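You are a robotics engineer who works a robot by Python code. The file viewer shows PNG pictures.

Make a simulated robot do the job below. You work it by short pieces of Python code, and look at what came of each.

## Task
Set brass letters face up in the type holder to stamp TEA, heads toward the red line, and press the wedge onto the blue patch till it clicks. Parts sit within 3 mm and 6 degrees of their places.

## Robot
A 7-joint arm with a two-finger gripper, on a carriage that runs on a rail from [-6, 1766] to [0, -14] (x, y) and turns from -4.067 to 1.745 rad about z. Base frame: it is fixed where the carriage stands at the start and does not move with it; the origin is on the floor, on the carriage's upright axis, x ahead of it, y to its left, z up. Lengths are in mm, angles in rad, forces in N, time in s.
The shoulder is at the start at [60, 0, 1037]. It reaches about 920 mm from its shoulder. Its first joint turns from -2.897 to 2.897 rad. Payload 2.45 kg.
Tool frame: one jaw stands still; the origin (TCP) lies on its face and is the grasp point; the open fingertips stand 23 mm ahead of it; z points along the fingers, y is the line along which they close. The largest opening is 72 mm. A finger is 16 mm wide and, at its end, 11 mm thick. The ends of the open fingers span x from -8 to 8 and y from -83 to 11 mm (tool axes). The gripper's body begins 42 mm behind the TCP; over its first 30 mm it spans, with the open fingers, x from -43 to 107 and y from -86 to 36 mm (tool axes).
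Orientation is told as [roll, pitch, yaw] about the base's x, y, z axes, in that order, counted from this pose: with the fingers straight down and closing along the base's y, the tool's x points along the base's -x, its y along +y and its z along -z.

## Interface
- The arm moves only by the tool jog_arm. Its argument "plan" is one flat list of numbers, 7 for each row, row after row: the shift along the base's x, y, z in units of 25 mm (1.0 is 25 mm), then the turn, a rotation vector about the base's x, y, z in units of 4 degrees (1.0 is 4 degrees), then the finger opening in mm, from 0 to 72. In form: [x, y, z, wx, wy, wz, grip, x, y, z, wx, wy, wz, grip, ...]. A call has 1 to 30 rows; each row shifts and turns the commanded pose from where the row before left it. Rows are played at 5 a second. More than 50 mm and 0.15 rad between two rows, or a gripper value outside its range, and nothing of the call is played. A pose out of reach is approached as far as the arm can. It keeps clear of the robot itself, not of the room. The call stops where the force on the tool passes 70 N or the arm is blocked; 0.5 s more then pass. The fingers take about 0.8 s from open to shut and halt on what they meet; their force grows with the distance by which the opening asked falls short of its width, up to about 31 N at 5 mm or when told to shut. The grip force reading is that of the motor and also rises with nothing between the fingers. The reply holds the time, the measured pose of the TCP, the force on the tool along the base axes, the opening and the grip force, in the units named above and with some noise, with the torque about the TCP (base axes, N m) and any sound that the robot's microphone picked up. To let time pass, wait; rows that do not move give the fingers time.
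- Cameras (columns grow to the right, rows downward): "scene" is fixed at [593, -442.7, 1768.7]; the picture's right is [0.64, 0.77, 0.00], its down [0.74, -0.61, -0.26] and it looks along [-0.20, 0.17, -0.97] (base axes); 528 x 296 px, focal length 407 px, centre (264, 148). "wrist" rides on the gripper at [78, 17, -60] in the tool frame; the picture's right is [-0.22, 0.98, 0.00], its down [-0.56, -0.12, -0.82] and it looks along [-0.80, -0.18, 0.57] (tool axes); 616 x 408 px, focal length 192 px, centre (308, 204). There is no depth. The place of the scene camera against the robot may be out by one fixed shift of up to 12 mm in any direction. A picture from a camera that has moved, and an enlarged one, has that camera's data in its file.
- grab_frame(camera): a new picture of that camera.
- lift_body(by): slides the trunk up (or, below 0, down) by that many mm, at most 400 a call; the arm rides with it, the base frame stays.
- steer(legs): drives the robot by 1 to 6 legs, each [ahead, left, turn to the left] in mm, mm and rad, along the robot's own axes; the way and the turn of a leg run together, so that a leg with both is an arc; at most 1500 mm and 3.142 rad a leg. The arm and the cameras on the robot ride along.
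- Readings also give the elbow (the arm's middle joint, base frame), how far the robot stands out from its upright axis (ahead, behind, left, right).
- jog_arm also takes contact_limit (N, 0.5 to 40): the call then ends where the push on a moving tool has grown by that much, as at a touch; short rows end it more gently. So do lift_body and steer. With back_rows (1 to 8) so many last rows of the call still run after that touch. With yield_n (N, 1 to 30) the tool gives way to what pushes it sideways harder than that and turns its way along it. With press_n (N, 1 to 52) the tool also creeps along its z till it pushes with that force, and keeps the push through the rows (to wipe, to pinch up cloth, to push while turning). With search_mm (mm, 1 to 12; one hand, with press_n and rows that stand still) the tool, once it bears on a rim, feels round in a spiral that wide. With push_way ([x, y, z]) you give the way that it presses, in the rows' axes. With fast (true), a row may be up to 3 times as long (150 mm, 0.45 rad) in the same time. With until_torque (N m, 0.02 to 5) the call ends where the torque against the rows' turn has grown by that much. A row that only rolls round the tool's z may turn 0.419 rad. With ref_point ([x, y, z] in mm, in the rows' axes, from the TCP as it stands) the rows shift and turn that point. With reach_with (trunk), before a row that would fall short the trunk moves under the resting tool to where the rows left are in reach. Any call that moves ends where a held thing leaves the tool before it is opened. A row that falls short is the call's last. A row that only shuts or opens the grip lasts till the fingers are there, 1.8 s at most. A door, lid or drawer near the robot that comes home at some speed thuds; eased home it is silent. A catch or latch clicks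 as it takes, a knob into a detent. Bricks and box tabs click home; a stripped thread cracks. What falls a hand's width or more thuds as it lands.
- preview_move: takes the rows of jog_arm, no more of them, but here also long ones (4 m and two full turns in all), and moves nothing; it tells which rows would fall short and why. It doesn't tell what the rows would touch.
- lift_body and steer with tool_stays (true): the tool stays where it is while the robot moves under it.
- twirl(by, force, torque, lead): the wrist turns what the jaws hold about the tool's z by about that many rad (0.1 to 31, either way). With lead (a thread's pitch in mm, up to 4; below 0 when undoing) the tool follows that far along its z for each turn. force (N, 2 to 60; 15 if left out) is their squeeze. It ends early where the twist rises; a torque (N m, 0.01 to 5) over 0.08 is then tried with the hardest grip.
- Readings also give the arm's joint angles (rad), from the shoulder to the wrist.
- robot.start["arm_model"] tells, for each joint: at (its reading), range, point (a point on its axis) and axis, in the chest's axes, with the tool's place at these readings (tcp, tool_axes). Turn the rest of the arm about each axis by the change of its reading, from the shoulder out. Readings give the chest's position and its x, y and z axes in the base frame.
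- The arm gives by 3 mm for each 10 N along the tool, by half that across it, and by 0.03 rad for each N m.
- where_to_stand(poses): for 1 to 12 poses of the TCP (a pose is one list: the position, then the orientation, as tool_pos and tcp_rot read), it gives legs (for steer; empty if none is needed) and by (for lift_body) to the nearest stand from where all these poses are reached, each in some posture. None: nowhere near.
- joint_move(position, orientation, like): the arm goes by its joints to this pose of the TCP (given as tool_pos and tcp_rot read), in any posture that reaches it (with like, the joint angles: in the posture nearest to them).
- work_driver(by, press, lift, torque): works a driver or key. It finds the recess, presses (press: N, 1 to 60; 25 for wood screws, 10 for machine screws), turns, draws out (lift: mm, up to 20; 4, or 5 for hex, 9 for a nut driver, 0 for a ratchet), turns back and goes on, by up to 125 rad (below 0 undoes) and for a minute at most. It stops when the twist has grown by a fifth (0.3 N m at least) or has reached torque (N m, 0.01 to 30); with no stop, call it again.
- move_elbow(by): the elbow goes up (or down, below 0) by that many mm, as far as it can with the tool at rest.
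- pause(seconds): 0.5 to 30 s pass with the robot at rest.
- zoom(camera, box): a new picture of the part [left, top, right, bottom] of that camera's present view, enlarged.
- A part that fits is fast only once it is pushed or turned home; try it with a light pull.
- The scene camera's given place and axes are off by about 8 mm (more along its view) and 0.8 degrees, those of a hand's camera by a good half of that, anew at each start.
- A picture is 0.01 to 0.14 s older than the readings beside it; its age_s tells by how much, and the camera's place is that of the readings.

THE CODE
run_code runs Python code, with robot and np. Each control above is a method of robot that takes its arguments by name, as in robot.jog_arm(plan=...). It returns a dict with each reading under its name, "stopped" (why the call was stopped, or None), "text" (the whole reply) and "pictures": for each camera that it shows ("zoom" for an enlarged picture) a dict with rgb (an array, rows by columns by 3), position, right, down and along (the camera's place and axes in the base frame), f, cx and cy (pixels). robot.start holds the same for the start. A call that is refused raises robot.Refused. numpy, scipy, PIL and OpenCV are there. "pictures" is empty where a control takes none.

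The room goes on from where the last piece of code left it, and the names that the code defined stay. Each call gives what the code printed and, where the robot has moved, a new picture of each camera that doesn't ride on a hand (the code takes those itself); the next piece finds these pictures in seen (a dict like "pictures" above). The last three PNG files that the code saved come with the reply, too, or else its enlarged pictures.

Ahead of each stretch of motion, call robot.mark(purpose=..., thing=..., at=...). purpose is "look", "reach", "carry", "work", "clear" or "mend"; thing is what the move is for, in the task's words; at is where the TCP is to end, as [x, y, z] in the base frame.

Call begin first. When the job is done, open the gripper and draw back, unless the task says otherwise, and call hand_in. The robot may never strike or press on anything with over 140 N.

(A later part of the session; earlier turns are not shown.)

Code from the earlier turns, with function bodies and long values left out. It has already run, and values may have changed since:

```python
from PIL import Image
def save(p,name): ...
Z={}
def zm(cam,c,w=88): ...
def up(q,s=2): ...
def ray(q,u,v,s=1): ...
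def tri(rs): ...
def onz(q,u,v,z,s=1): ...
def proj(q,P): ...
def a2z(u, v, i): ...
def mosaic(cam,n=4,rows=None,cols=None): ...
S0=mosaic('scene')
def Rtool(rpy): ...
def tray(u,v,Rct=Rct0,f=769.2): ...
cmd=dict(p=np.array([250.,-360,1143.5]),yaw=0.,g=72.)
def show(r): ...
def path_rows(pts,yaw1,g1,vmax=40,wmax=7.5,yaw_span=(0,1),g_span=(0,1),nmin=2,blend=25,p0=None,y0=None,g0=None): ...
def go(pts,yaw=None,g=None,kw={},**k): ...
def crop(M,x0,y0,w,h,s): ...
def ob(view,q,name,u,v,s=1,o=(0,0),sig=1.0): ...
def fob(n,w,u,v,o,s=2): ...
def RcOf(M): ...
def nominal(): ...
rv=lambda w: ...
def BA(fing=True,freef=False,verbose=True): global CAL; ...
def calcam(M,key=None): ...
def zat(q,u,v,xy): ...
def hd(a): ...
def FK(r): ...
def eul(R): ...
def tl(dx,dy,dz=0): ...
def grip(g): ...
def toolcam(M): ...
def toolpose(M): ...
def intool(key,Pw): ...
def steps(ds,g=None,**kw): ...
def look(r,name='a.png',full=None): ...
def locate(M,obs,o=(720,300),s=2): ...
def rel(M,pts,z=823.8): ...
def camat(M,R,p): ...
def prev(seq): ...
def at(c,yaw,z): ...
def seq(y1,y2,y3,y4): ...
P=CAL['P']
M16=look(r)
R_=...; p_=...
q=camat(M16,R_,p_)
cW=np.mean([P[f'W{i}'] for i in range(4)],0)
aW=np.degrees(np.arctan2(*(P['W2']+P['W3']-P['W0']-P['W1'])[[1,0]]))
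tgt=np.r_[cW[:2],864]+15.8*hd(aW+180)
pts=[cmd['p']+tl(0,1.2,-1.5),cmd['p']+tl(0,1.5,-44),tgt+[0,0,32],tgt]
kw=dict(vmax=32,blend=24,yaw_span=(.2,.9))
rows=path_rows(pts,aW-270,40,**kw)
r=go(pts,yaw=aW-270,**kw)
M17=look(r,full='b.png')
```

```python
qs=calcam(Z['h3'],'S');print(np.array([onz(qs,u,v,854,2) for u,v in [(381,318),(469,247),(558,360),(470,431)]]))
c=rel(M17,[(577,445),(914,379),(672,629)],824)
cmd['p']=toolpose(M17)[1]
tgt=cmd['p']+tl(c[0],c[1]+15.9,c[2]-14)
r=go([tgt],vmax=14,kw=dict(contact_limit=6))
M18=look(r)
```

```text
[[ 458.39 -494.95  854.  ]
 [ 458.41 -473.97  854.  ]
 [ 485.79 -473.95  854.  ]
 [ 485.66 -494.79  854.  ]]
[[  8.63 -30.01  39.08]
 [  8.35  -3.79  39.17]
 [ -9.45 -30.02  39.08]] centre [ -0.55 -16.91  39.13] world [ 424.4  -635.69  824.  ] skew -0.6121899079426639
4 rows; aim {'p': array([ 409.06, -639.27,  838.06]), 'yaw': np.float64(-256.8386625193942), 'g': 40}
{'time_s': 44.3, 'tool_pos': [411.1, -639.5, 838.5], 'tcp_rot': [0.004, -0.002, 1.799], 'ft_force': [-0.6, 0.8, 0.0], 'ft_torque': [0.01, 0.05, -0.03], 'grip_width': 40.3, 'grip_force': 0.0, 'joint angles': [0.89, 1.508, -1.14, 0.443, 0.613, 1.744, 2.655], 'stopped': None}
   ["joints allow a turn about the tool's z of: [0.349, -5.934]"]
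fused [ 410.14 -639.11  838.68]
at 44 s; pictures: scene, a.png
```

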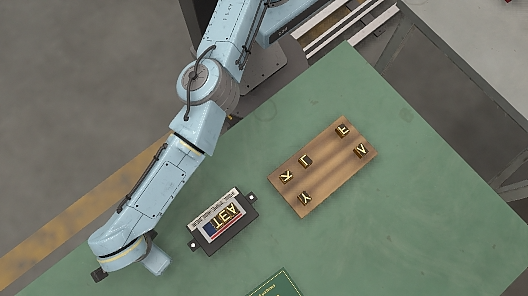

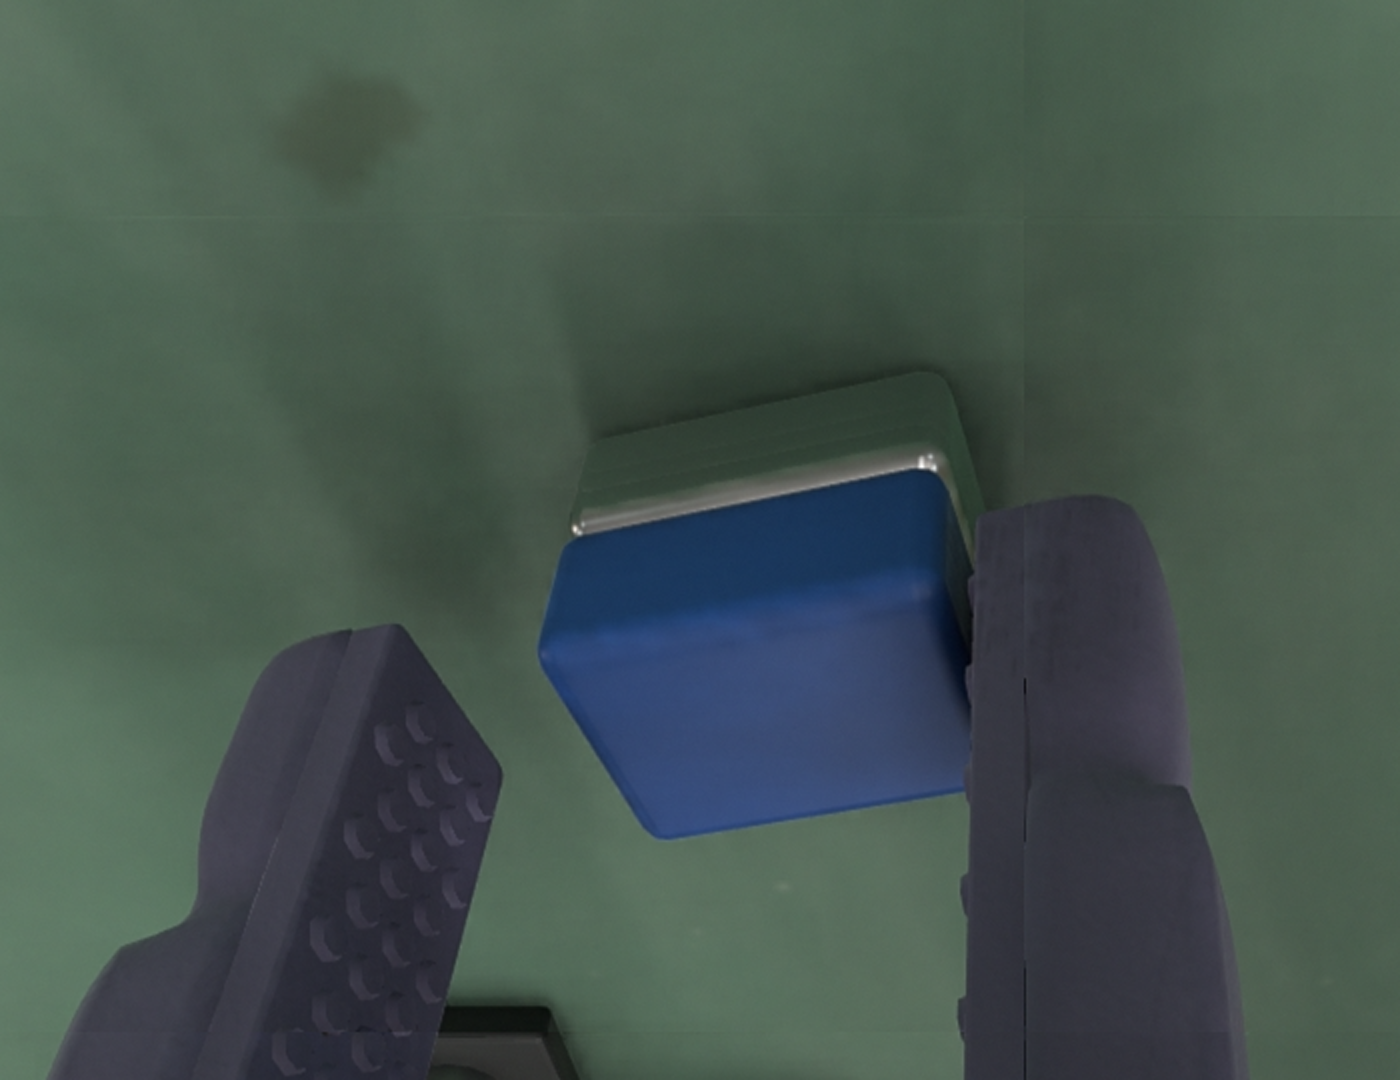

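```python
r=grip(0)
assert 25<r['grip_width']<29
M19=look(r,'b.png')
cmd['p']=np.array([409.7,-639.2,838.5])
tgt=np.array([457.8,-509.5,885.])
robot.mark(purpose='carry',thing='wedge',at=[457.8,-505.9,869])
r=go([cmd['p']+[3,5,66],tgt+[0,-2,22],tgt],yaw=-270.0,vmax=32,blend=30,yaw_span=(.2,.85))
M20=look(r)
for n in P:
    if n[:2] in('in','re','ou'):print(n,(proj(calcam(M20),P[n])-[720,300])*2)
```

```text
{'time_s': 45.1, 'tool_pos': [411.3, -639.4, 838.8], 'tcp_rot': [0.004, -0.002, 1.799], 'ft_force': [1.2, -0.7, 0.4], 'ft_torque': [0.0, -0.03, 0.01], 'grip_width': 26.9, 'grip_force': 31.0, 'joint angles': [0.89, 1.508, -1.14, 0.443, 0.613, 1.742, 2.655], 'stopped': None}
   ['mean force: [0.05, -0.01, 0.51]', "joints allow a turn about the tool's z of: [0.349, -5.934]"]
fused [ 410.22 -639.15  838.88]
9 rows; aim {'p': array([ 457.8, -509.5,  885. ]), 'yaw': -270.0, 'g': 0}
{'time_s': 47.4, 'tool_pos': [458.5, -509.5, 886.0], 'tcp_rot': [0.0, -0.003, 1.576], 'ft_force': [-0.4, 0.8, -0.3], 'ft_torque': [-0.03, 0.02, -0.01], 'grip_width': 26.9, 'grip_force': 30.5, 'joint angles': [0.412, 1.325, -1.237, 1.196, 0.724, 1.632, 2.693], 'stopped': None}
   ["joints allow a turn about the tool's z of: [0.873, -6.283]"]
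fused [ 458.45 -509.48  886.21]
in_fl [[ 922.01 1027.75]]
in_fr [[621.9  396.42]]
in_nl [[1162.62  999.65]]
in_nr [[995.42 320.11]]
out_fl [[ 872.79 1075.76]]
out_fr [[457.6  313.15]]
out_nl [[1241.35 1031.35]]
out_nr [[1093.23  171.24]]
red_fl [[ 866.96 1036.42]]
red_fr [[539.47 423.39]]
red_nl [[ 906.21 1032.41]]
red_nr [[600.09 411.  ]]
at 47 s; pictures: scene, b.png, a.png
```

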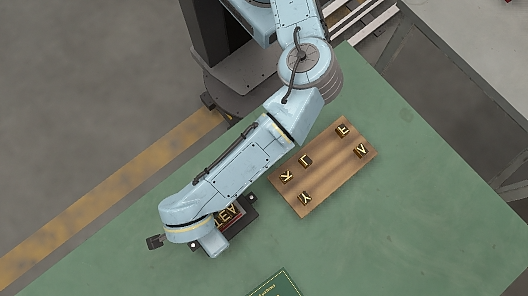

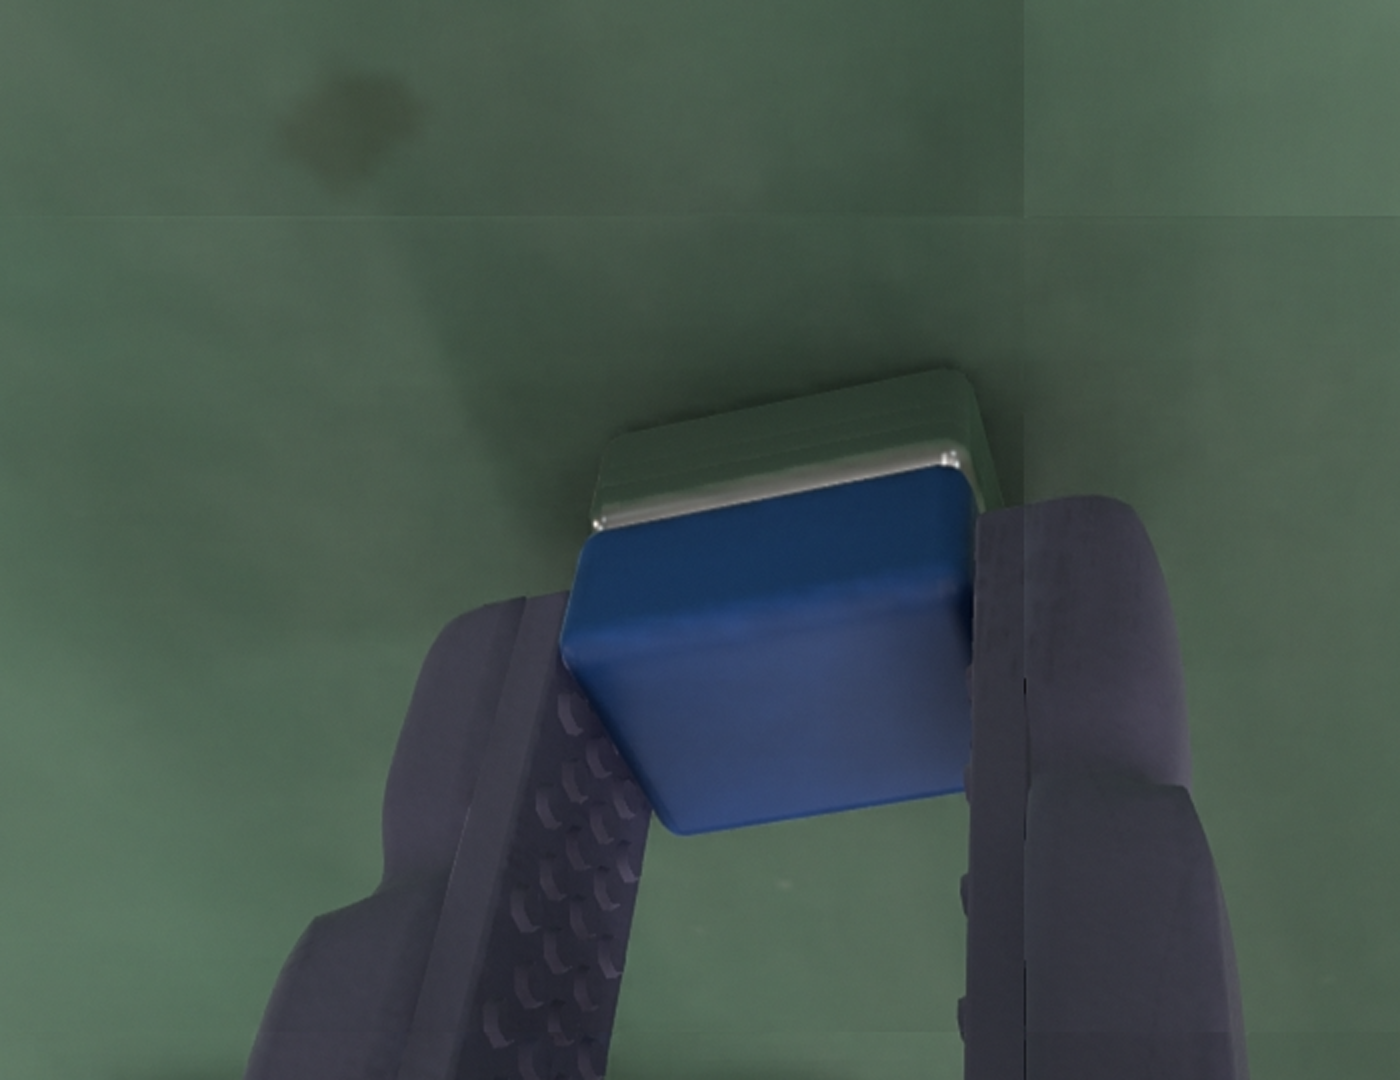

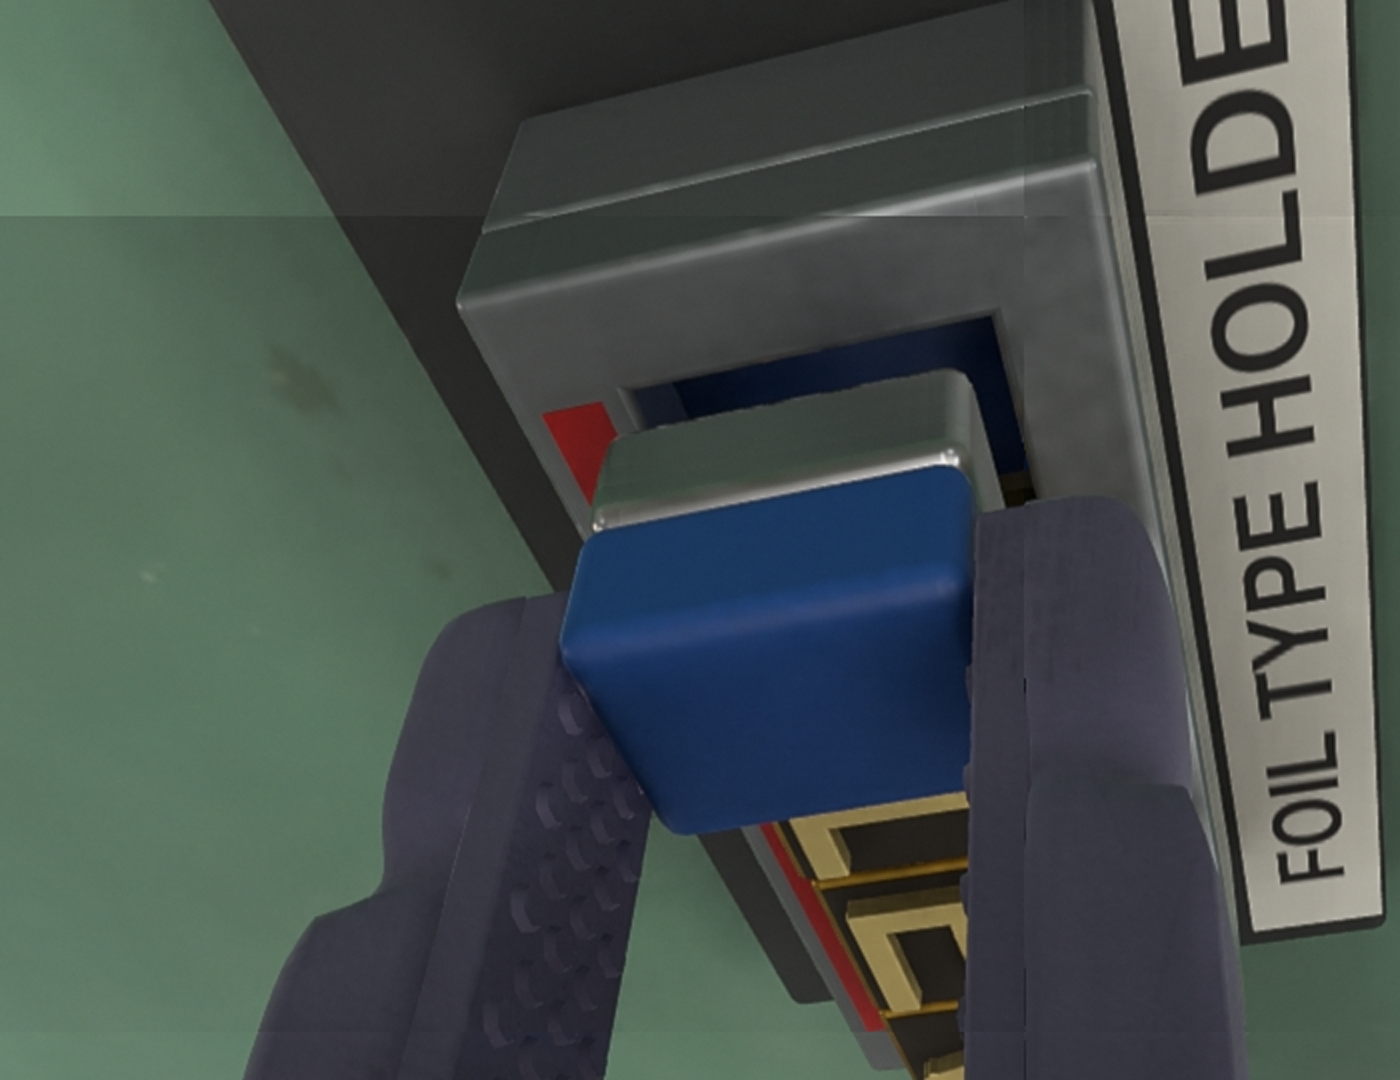

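```python
R_,p_=locate(M20,dict(in_fr=(617,387),in_nr=(997,309),out_fr=(460,304),out_nr=(1091,166),red_fr=(542,413),red_nr=(601,402),red_fl=(869,1031)))
q=camat(M20,R_,p_);qt=toolcam(M20)
top=np.array([onz(qt,720+u/2,300+v/2,14.7) for u,v in [(567,655),(951,591),(680,832)]]);bot=np.array([onz(qt,720+u/2,300+v/2,37.4) for u,v in [(620,433),(945,368)]]);print(top,bot)
cc=(top[1]+top[2])/2;print(cc)
print('foot',p_+np.array([bot[0]+[.2,0,.6],bot[1]+[.2,0,.6],[cc[0],cc[1],38]])@R_.T)
print('inner edge',np.array([onz(q,720+u/2,300+v/2,840) for u,v in [(633,390),(991,317)]]))
```

```text
tool [ 458.44 -509.27  887.04] yaw [-0.06 -0.11 90.22] corr [-0.11 -0.31 -0.05 -0.01  0.21  0.84] res [ 2.7  0.4 -1.   1.1 -0.7  0.1  0.7 -1.9 -0.9  0.9 -0.2  0.2 -1.  -0.5]
[[  8.91 -26.33  14.7 ]
 [  8.55  -0.37  14.7 ]
 [ -8.82 -25.82  14.7 ]] [[  9.88 -25.7   37.4 ]
 [  9.76  -1.05  37.4 ]]
[ -0.14 -13.1   14.7 ]
foot [[ 484.22 -519.18  849.05]
 [ 459.56 -519.15  849.03]
 [ 471.57 -509.01  849.06]]
inner edge [[ 485.75 -516.5   840.  ]
 [ 456.88 -516.47  840.  ]]
at 47 s; pictures: none, as the robot has not moved
```

```python
cmd['p']=p_.copy()
r=steps([[-.4,2.6,-1.5],[-.2,1.0,-3],[0,0,-3.5],[0,0,-3.5],[0,0,-3.5],[0,0,-2.5],[0,0,-1.5]],contact_limit=5)
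M21=look(r)
```

```text
aim {'p': array([ 457.84, -505.67,  868.04]), 'yaw': -270.0, 'g': 0} FK [ 458.33 -506.03  868.38]
{'time_s': 49.5, 'tool_pos': [458.4, -506.3, 867.6], 'tcp_rot': [0.0, -0.003, 1.576], 'ft_force': [0.2, 0.3, -2.9], 'ft_torque': [-0.05, 0.04, 0.02], 'grip_width': 26.9, 'grip_force': 31.1, 'joint angles': [0.403, 1.347, -1.227, 1.215, 0.757, 1.599, 2.695], 'stopped': "stopped in row 7: the force on the tool changed by as much as was asked; the commanded pose now lies on the row's line, as far along as the tool got"}
   ["joints allow a turn about the tool's z of: [0.873, -6.283]", 'heard: snap', "stopped in row 7: the force on the tool changed by as much as was asked; the commanded pose now lies on the row's line, as far along as the tool got"]
fused [ 458.7  -506.43  868.78]
at 50 s; pictures: scene, a.png
```

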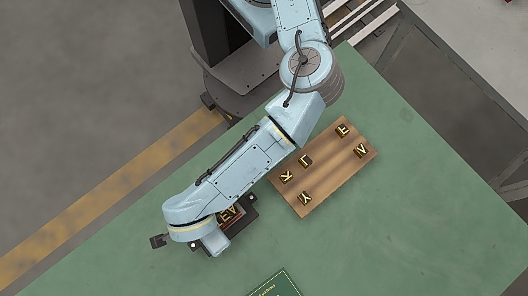

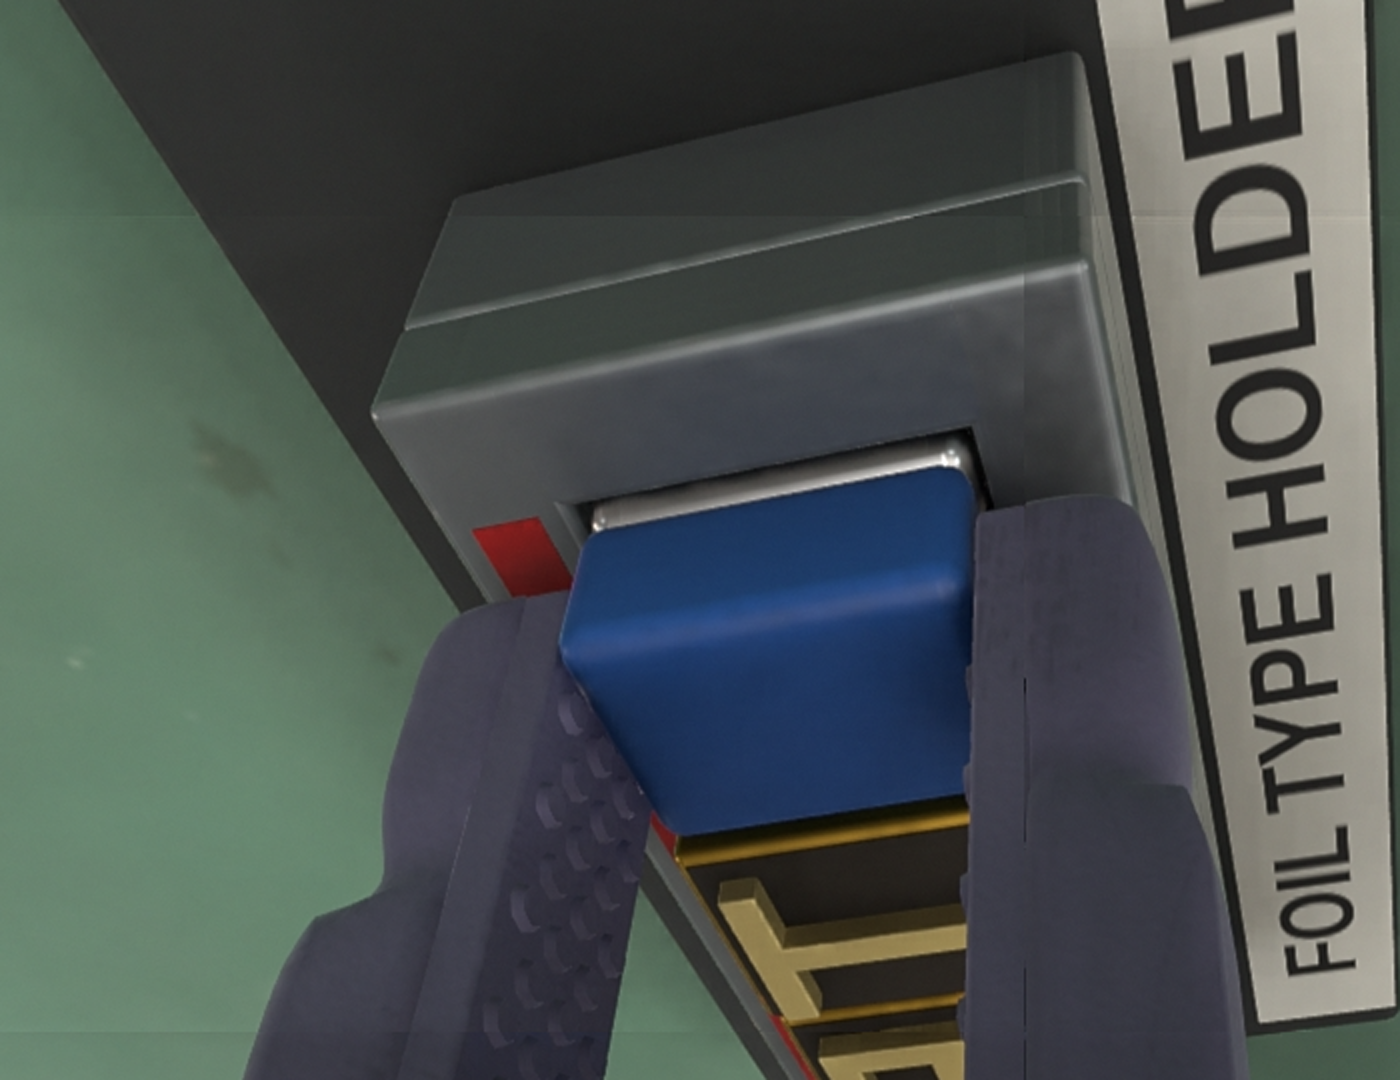

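```python
R_,p_=locate(M21,dict(in_fr=(556,503),in_nr=(980,420),out_fr=(375,413),out_nr=(1083,264),red_fr=(472,530),red_nr=(539,517)))
print(p_+R_@[0,-13.1,38])
robot.mark(purpose='work',thing='wedge',at=p_.tolist())
r=steps([[0,0,-2.5],[0,0,-2],[0,0,-1.5]],contact_limit=18)
M22=look(r)
```

```text
tool [ 458.02 -506.3   869.08] yaw [-0.01 -0.09 90.24] corr [ 0.01 -0.07  0.07 -0.68  0.13  0.31] res [ 2.7 -0.7 -1.8  0.6 -0.4  0.5  1.1 -0.7 -0.8  0.2 -0.8  0.2]
[ 471.12 -506.18  831.09]
aim {'p': array([ 457.84, -505.67,  862.04]), 'yaw': -270.0, 'g': 0} FK [ 457.78 -505.97  867.83]
{'time_s': 50.3, 'tool_pos': [458.4, -506.2, 867.6], 'tcp_rot': [0.0, -0.001, 1.576], 'ft_force': [-1.1, -2.9, 6.9], 'ft_torque': [0.04, 0.05, -0.03], 'grip_width': 26.9, 'grip_force': 31.0, 'joint angles': [0.403, 1.349, -1.227, 1.215, 0.759, 1.597, 2.697], 'stopped': None}
   ["joints allow a turn about the tool's z of: [0.873, -6.283]"]
fused [ 458.5  -506.33  868.6 ]
at 50 s; pictures: scene, a.png
```

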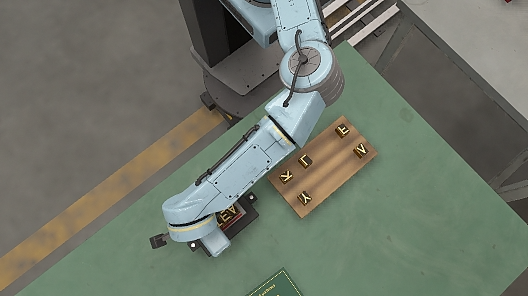

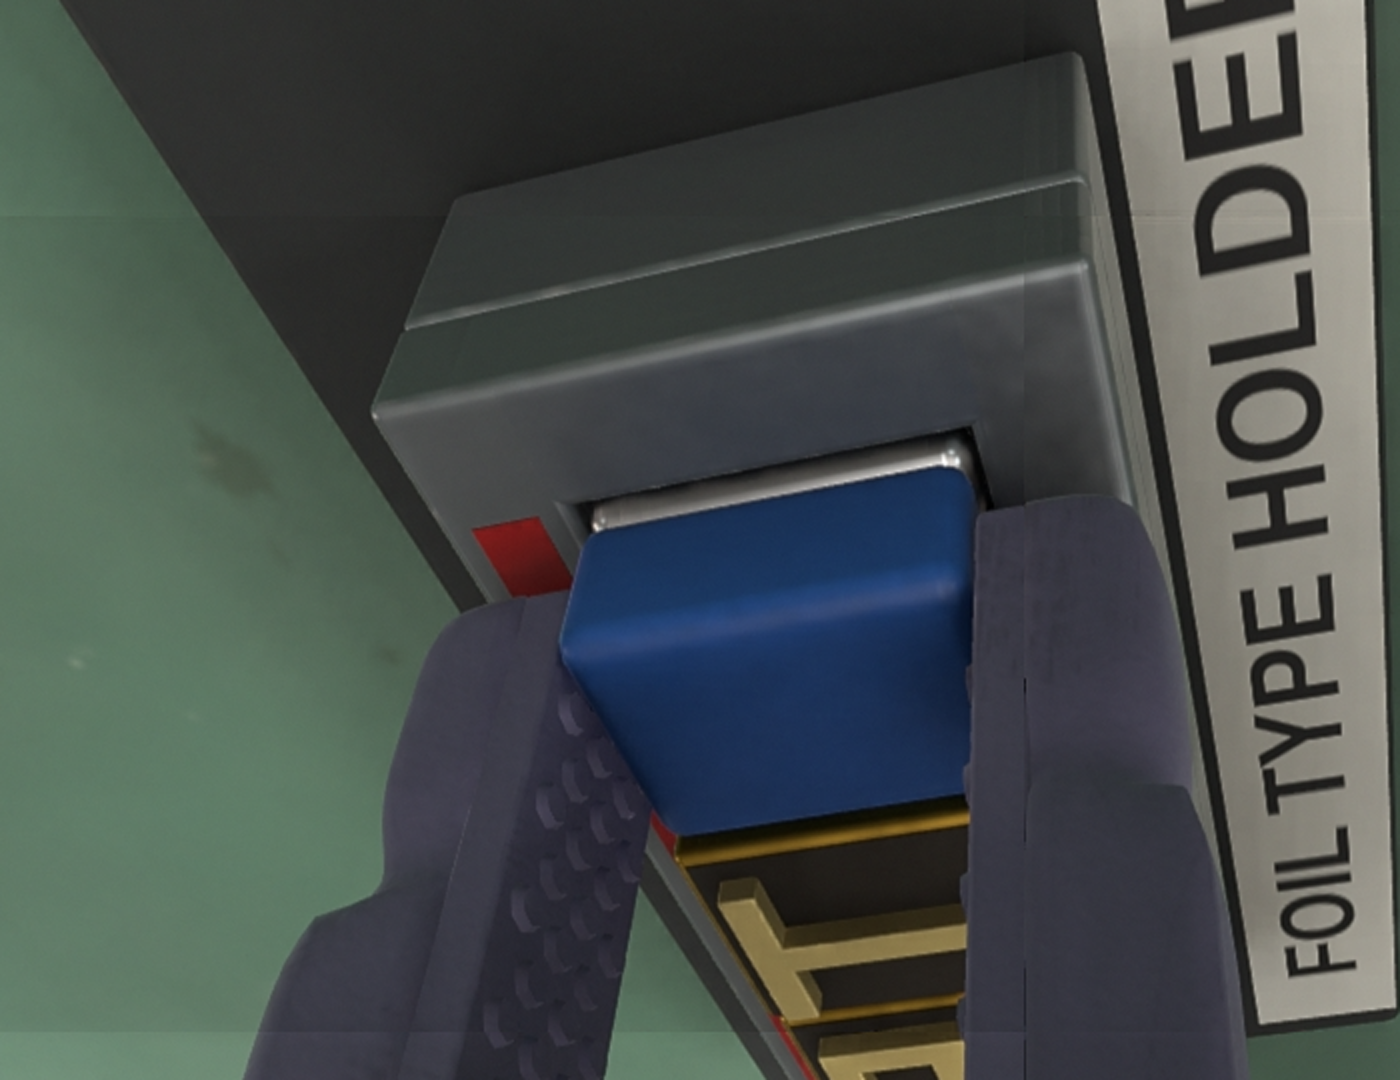

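```python
robot.mark(purpose='work',thing='wedge',at=p_.tolist())
r=steps([[0,0,3],[0,0,2.5],[0,0,1.5],[0,0,0],[0,0,0]])
M23=look(r)
```

```text
aim {'p': array([ 457.84, -505.67,  869.04]), 'yaw': -270.0, 'g': 0} FK [ 457.75 -506.75  868.26]
{'time_s': 51.4, 'tool_pos': [458.4, -506.2, 867.6], 'tcp_rot': [0.0, -0.001, 1.576], 'ft_force': [1.6, -4.1, -4.2], 'ft_torque': [-0.08, 0.0, -0.03], 'grip_width': 26.9, 'grip_force': 31.4, 'joint angles': [0.403, 1.346, -1.227, 1.218, 0.759, 1.595, 2.695], 'stopped': None}
   ['mean force: [1.36, -3.94, -4.55]', "joints allow a turn about the tool's z of: [0.873, -6.283]"]
fused [ 458.48 -506.59  868.74]
at 51 s; pictures: scene, a.png
```

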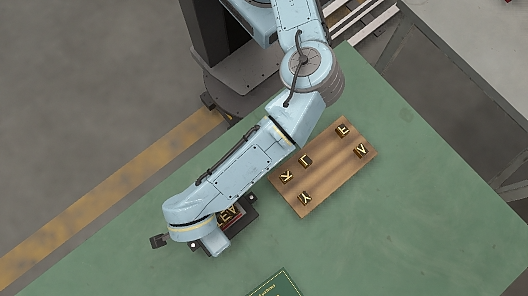

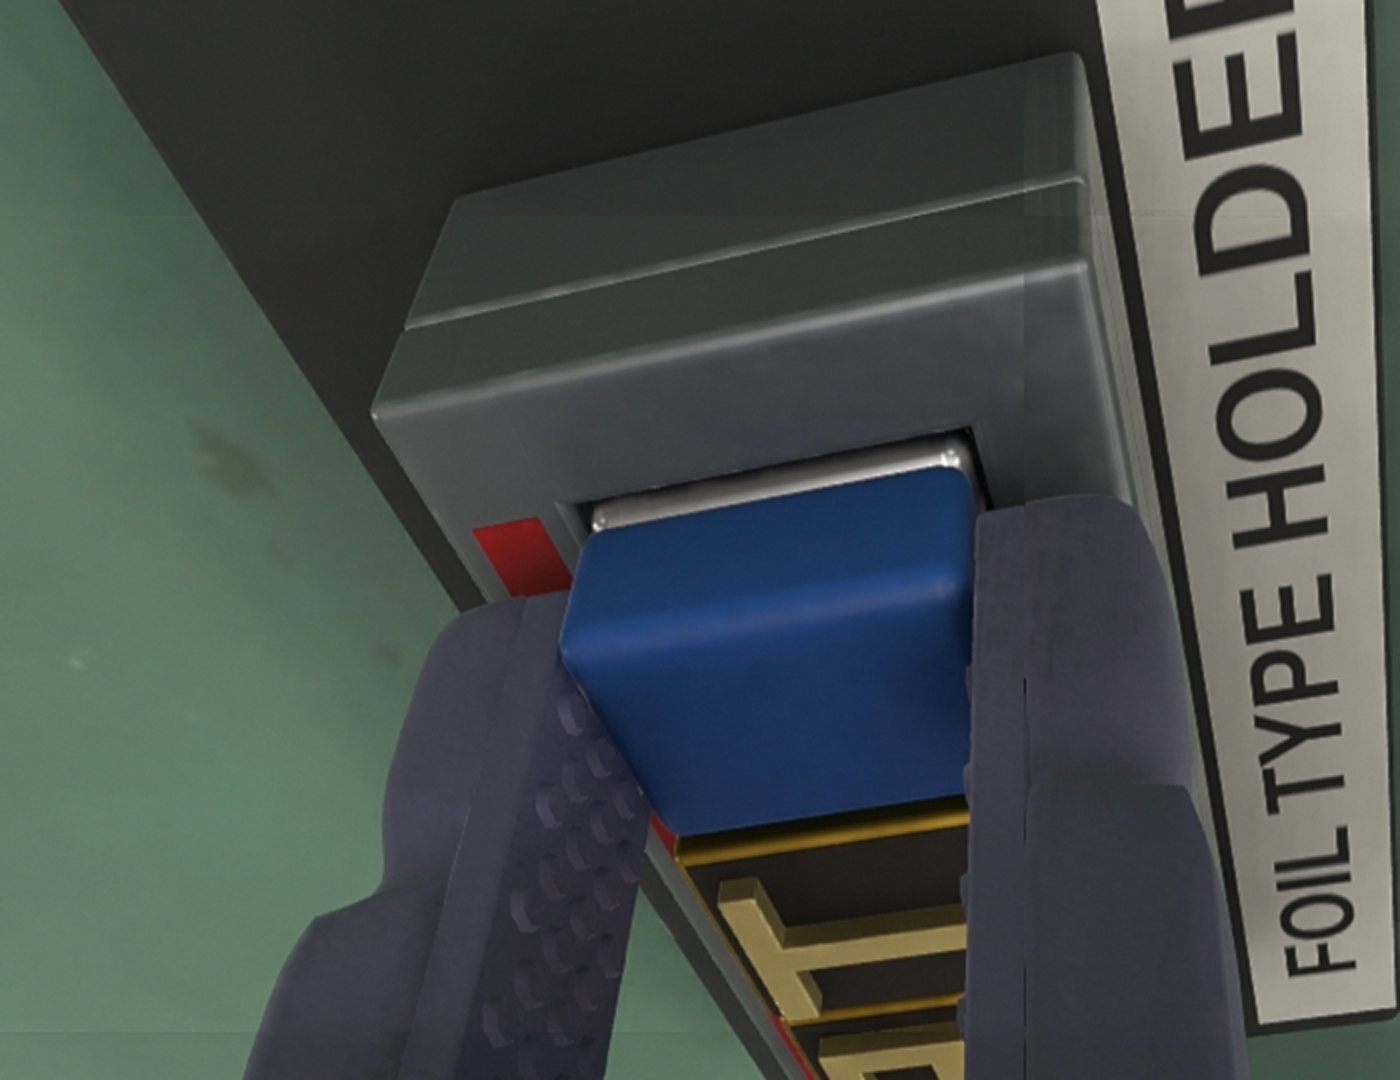

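```python
tgt=np.array([385,-510,990.])
pts=[cmd['p']+tl(0,1.5,-1.5),cmd['p']+tl(0,2,-60),tgt];kw=dict(vmax=35,blend=30)
x=robot.preview_move(plan=[float(v) for v in path_rows(pts,-270,45,**kw).ravel()]);print(x['text']);assert 'every row' in x['text']
robot.mark(purpose='clear',thing='wedge',at=tgt.tolist())
r=steps([[0,0,0]],g=45)
r=go(pts,**kw)
M24=look(r,full='b.png')
Z['h4']=zm('scene',(222,219),88);up(Z['h4']).save('c.png')
S1=mosaic('scene');Image.fromarray(np.vstack([S0['rgb'][420:1184,500:1700],S1['rgb'][420:1184,500:1700]])).resize((900,1146)).save('a.png')
```

```text
every row is in reach
aim {'p': array([ 457.84, -505.67,  869.04]), 'yaw': -270.0, 'g': 45} FK [ 456.84 -507.04  868.62]
{'time_s': 52.6, 'tool_pos': [458.0, -506.4, 867.7], 'tcp_rot': [0.002, -0.003, 1.576], 'ft_force': [-1.6, 0.5, 0.5], 'ft_torque': [0.01, -0.05, -0.02], 'grip_width': 44.8, 'grip_force': 0.0, 'joint angles': [0.405, 1.347, -1.227, 1.215, 0.756, 1.597, 2.695], 'stopped': None}
   ['mean force: [-0.79, 0.07, -0.7]', "joints allow a turn about the tool's z of: [0.873, -6.283]"]
7 rows; aim {'p': array([ 385., -510.,  990.]), 'yaw': -270.0, 'g': 45}
{'time_s': 54.5, 'tool_pos': [386.0, -511.0, 991.3], 'tcp_rot': [0.0, -0.003, 1.576], 'ft_force': [-0.6, -0.3, -0.3], 'ft_torque': [-0.01, -0.01, 0.06], 'grip_width': 44.8, 'grip_force': 0.0, 'joint angles': [0.428, 1.11, -1.267, 1.342, 0.532, 1.691, 2.539], 'stopped': None}
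   ["joints allow a turn about the tool's z of: [1.222, -6.283]"]
fused [ 386.11 -510.96  990.81]
at 54 s; pictures: scene, b.png, c.png, a.png
```

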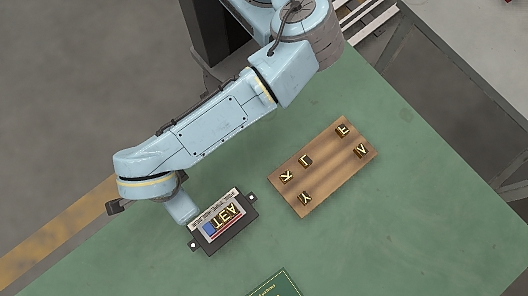

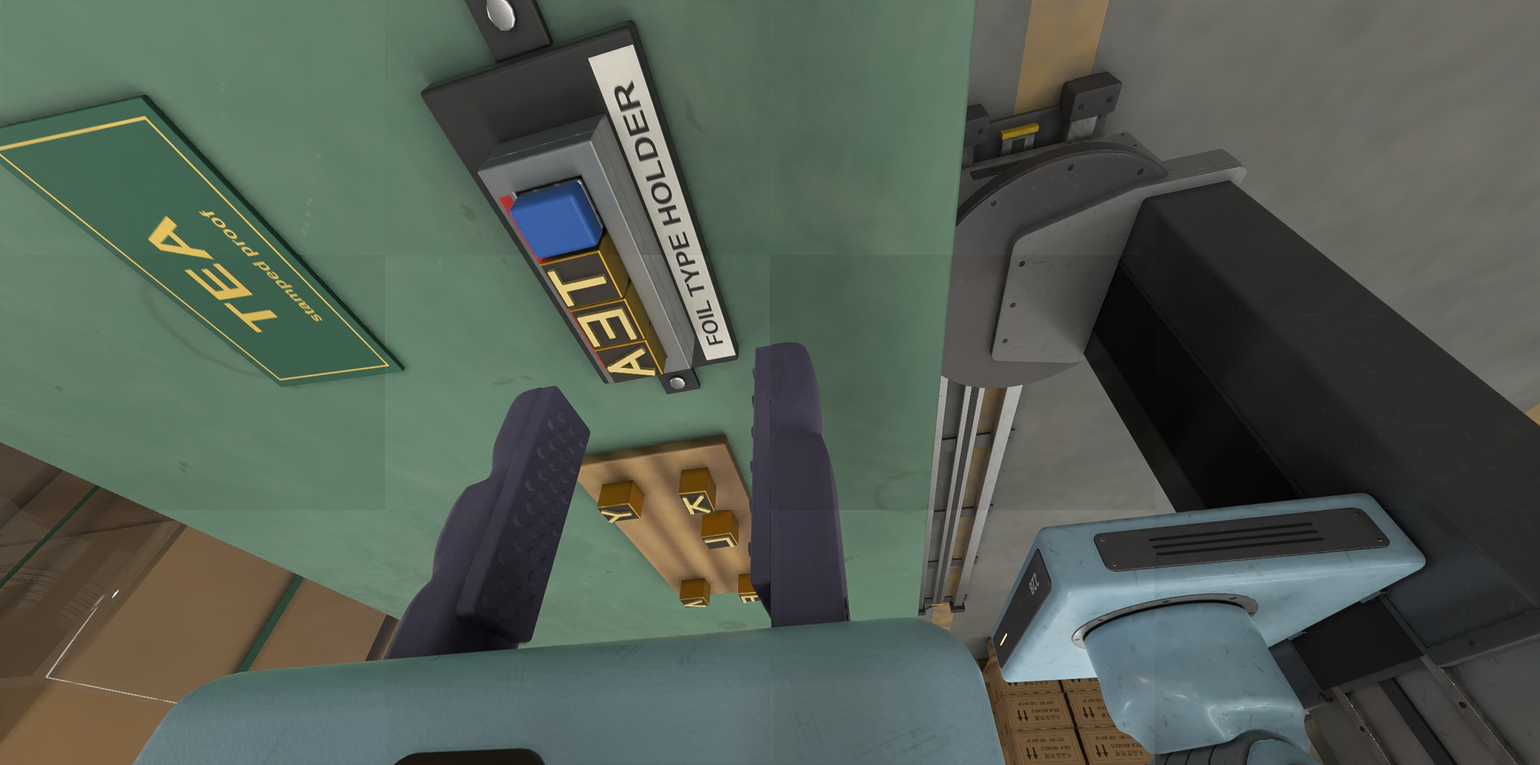

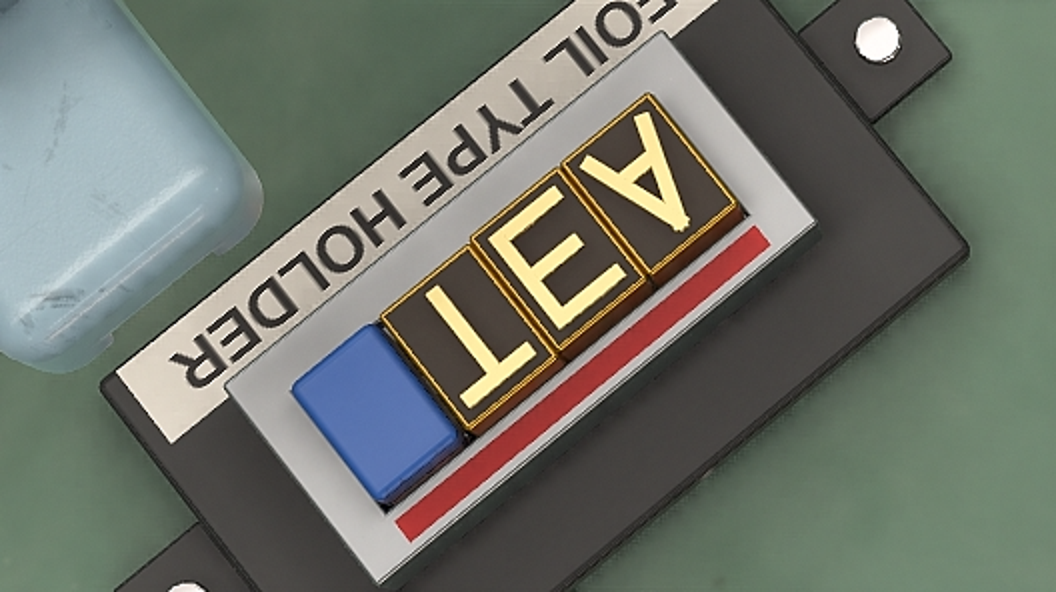

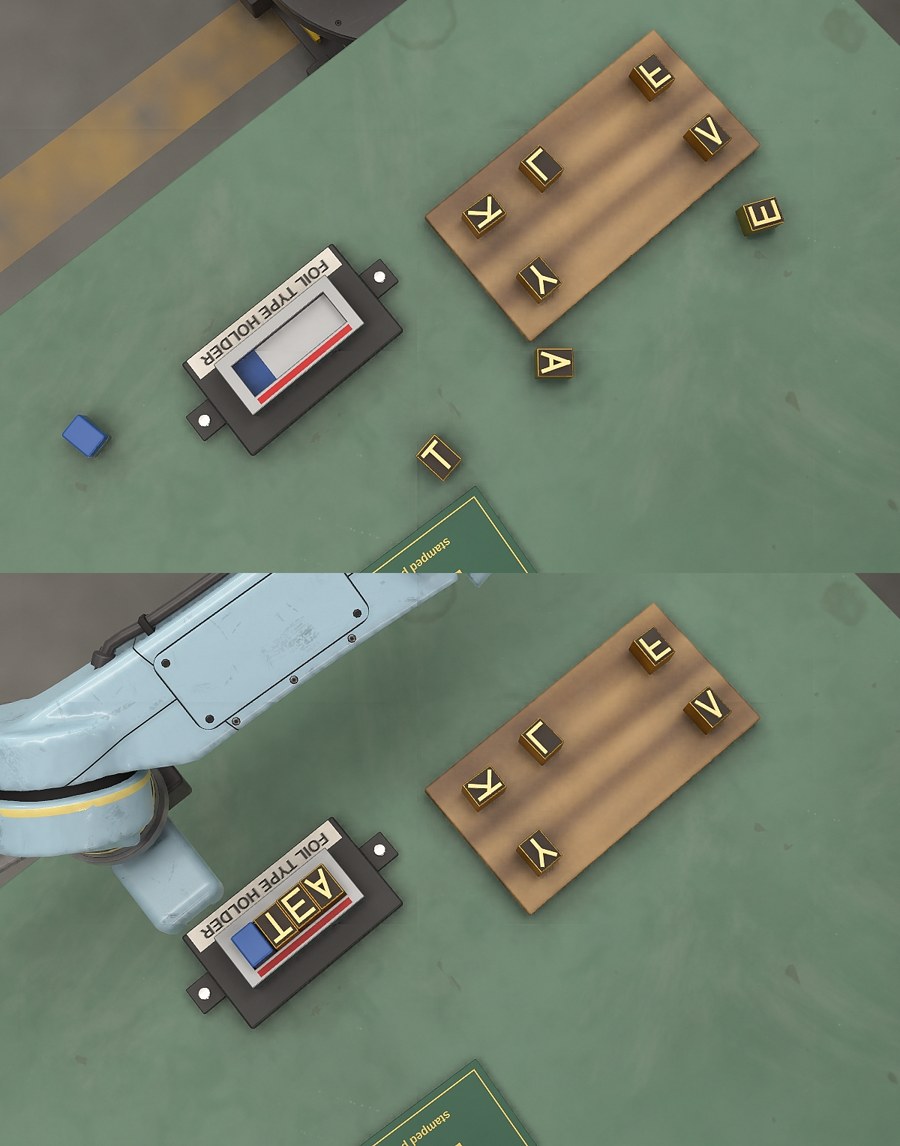

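Request:
hand_in()

```text
Handed in.
```

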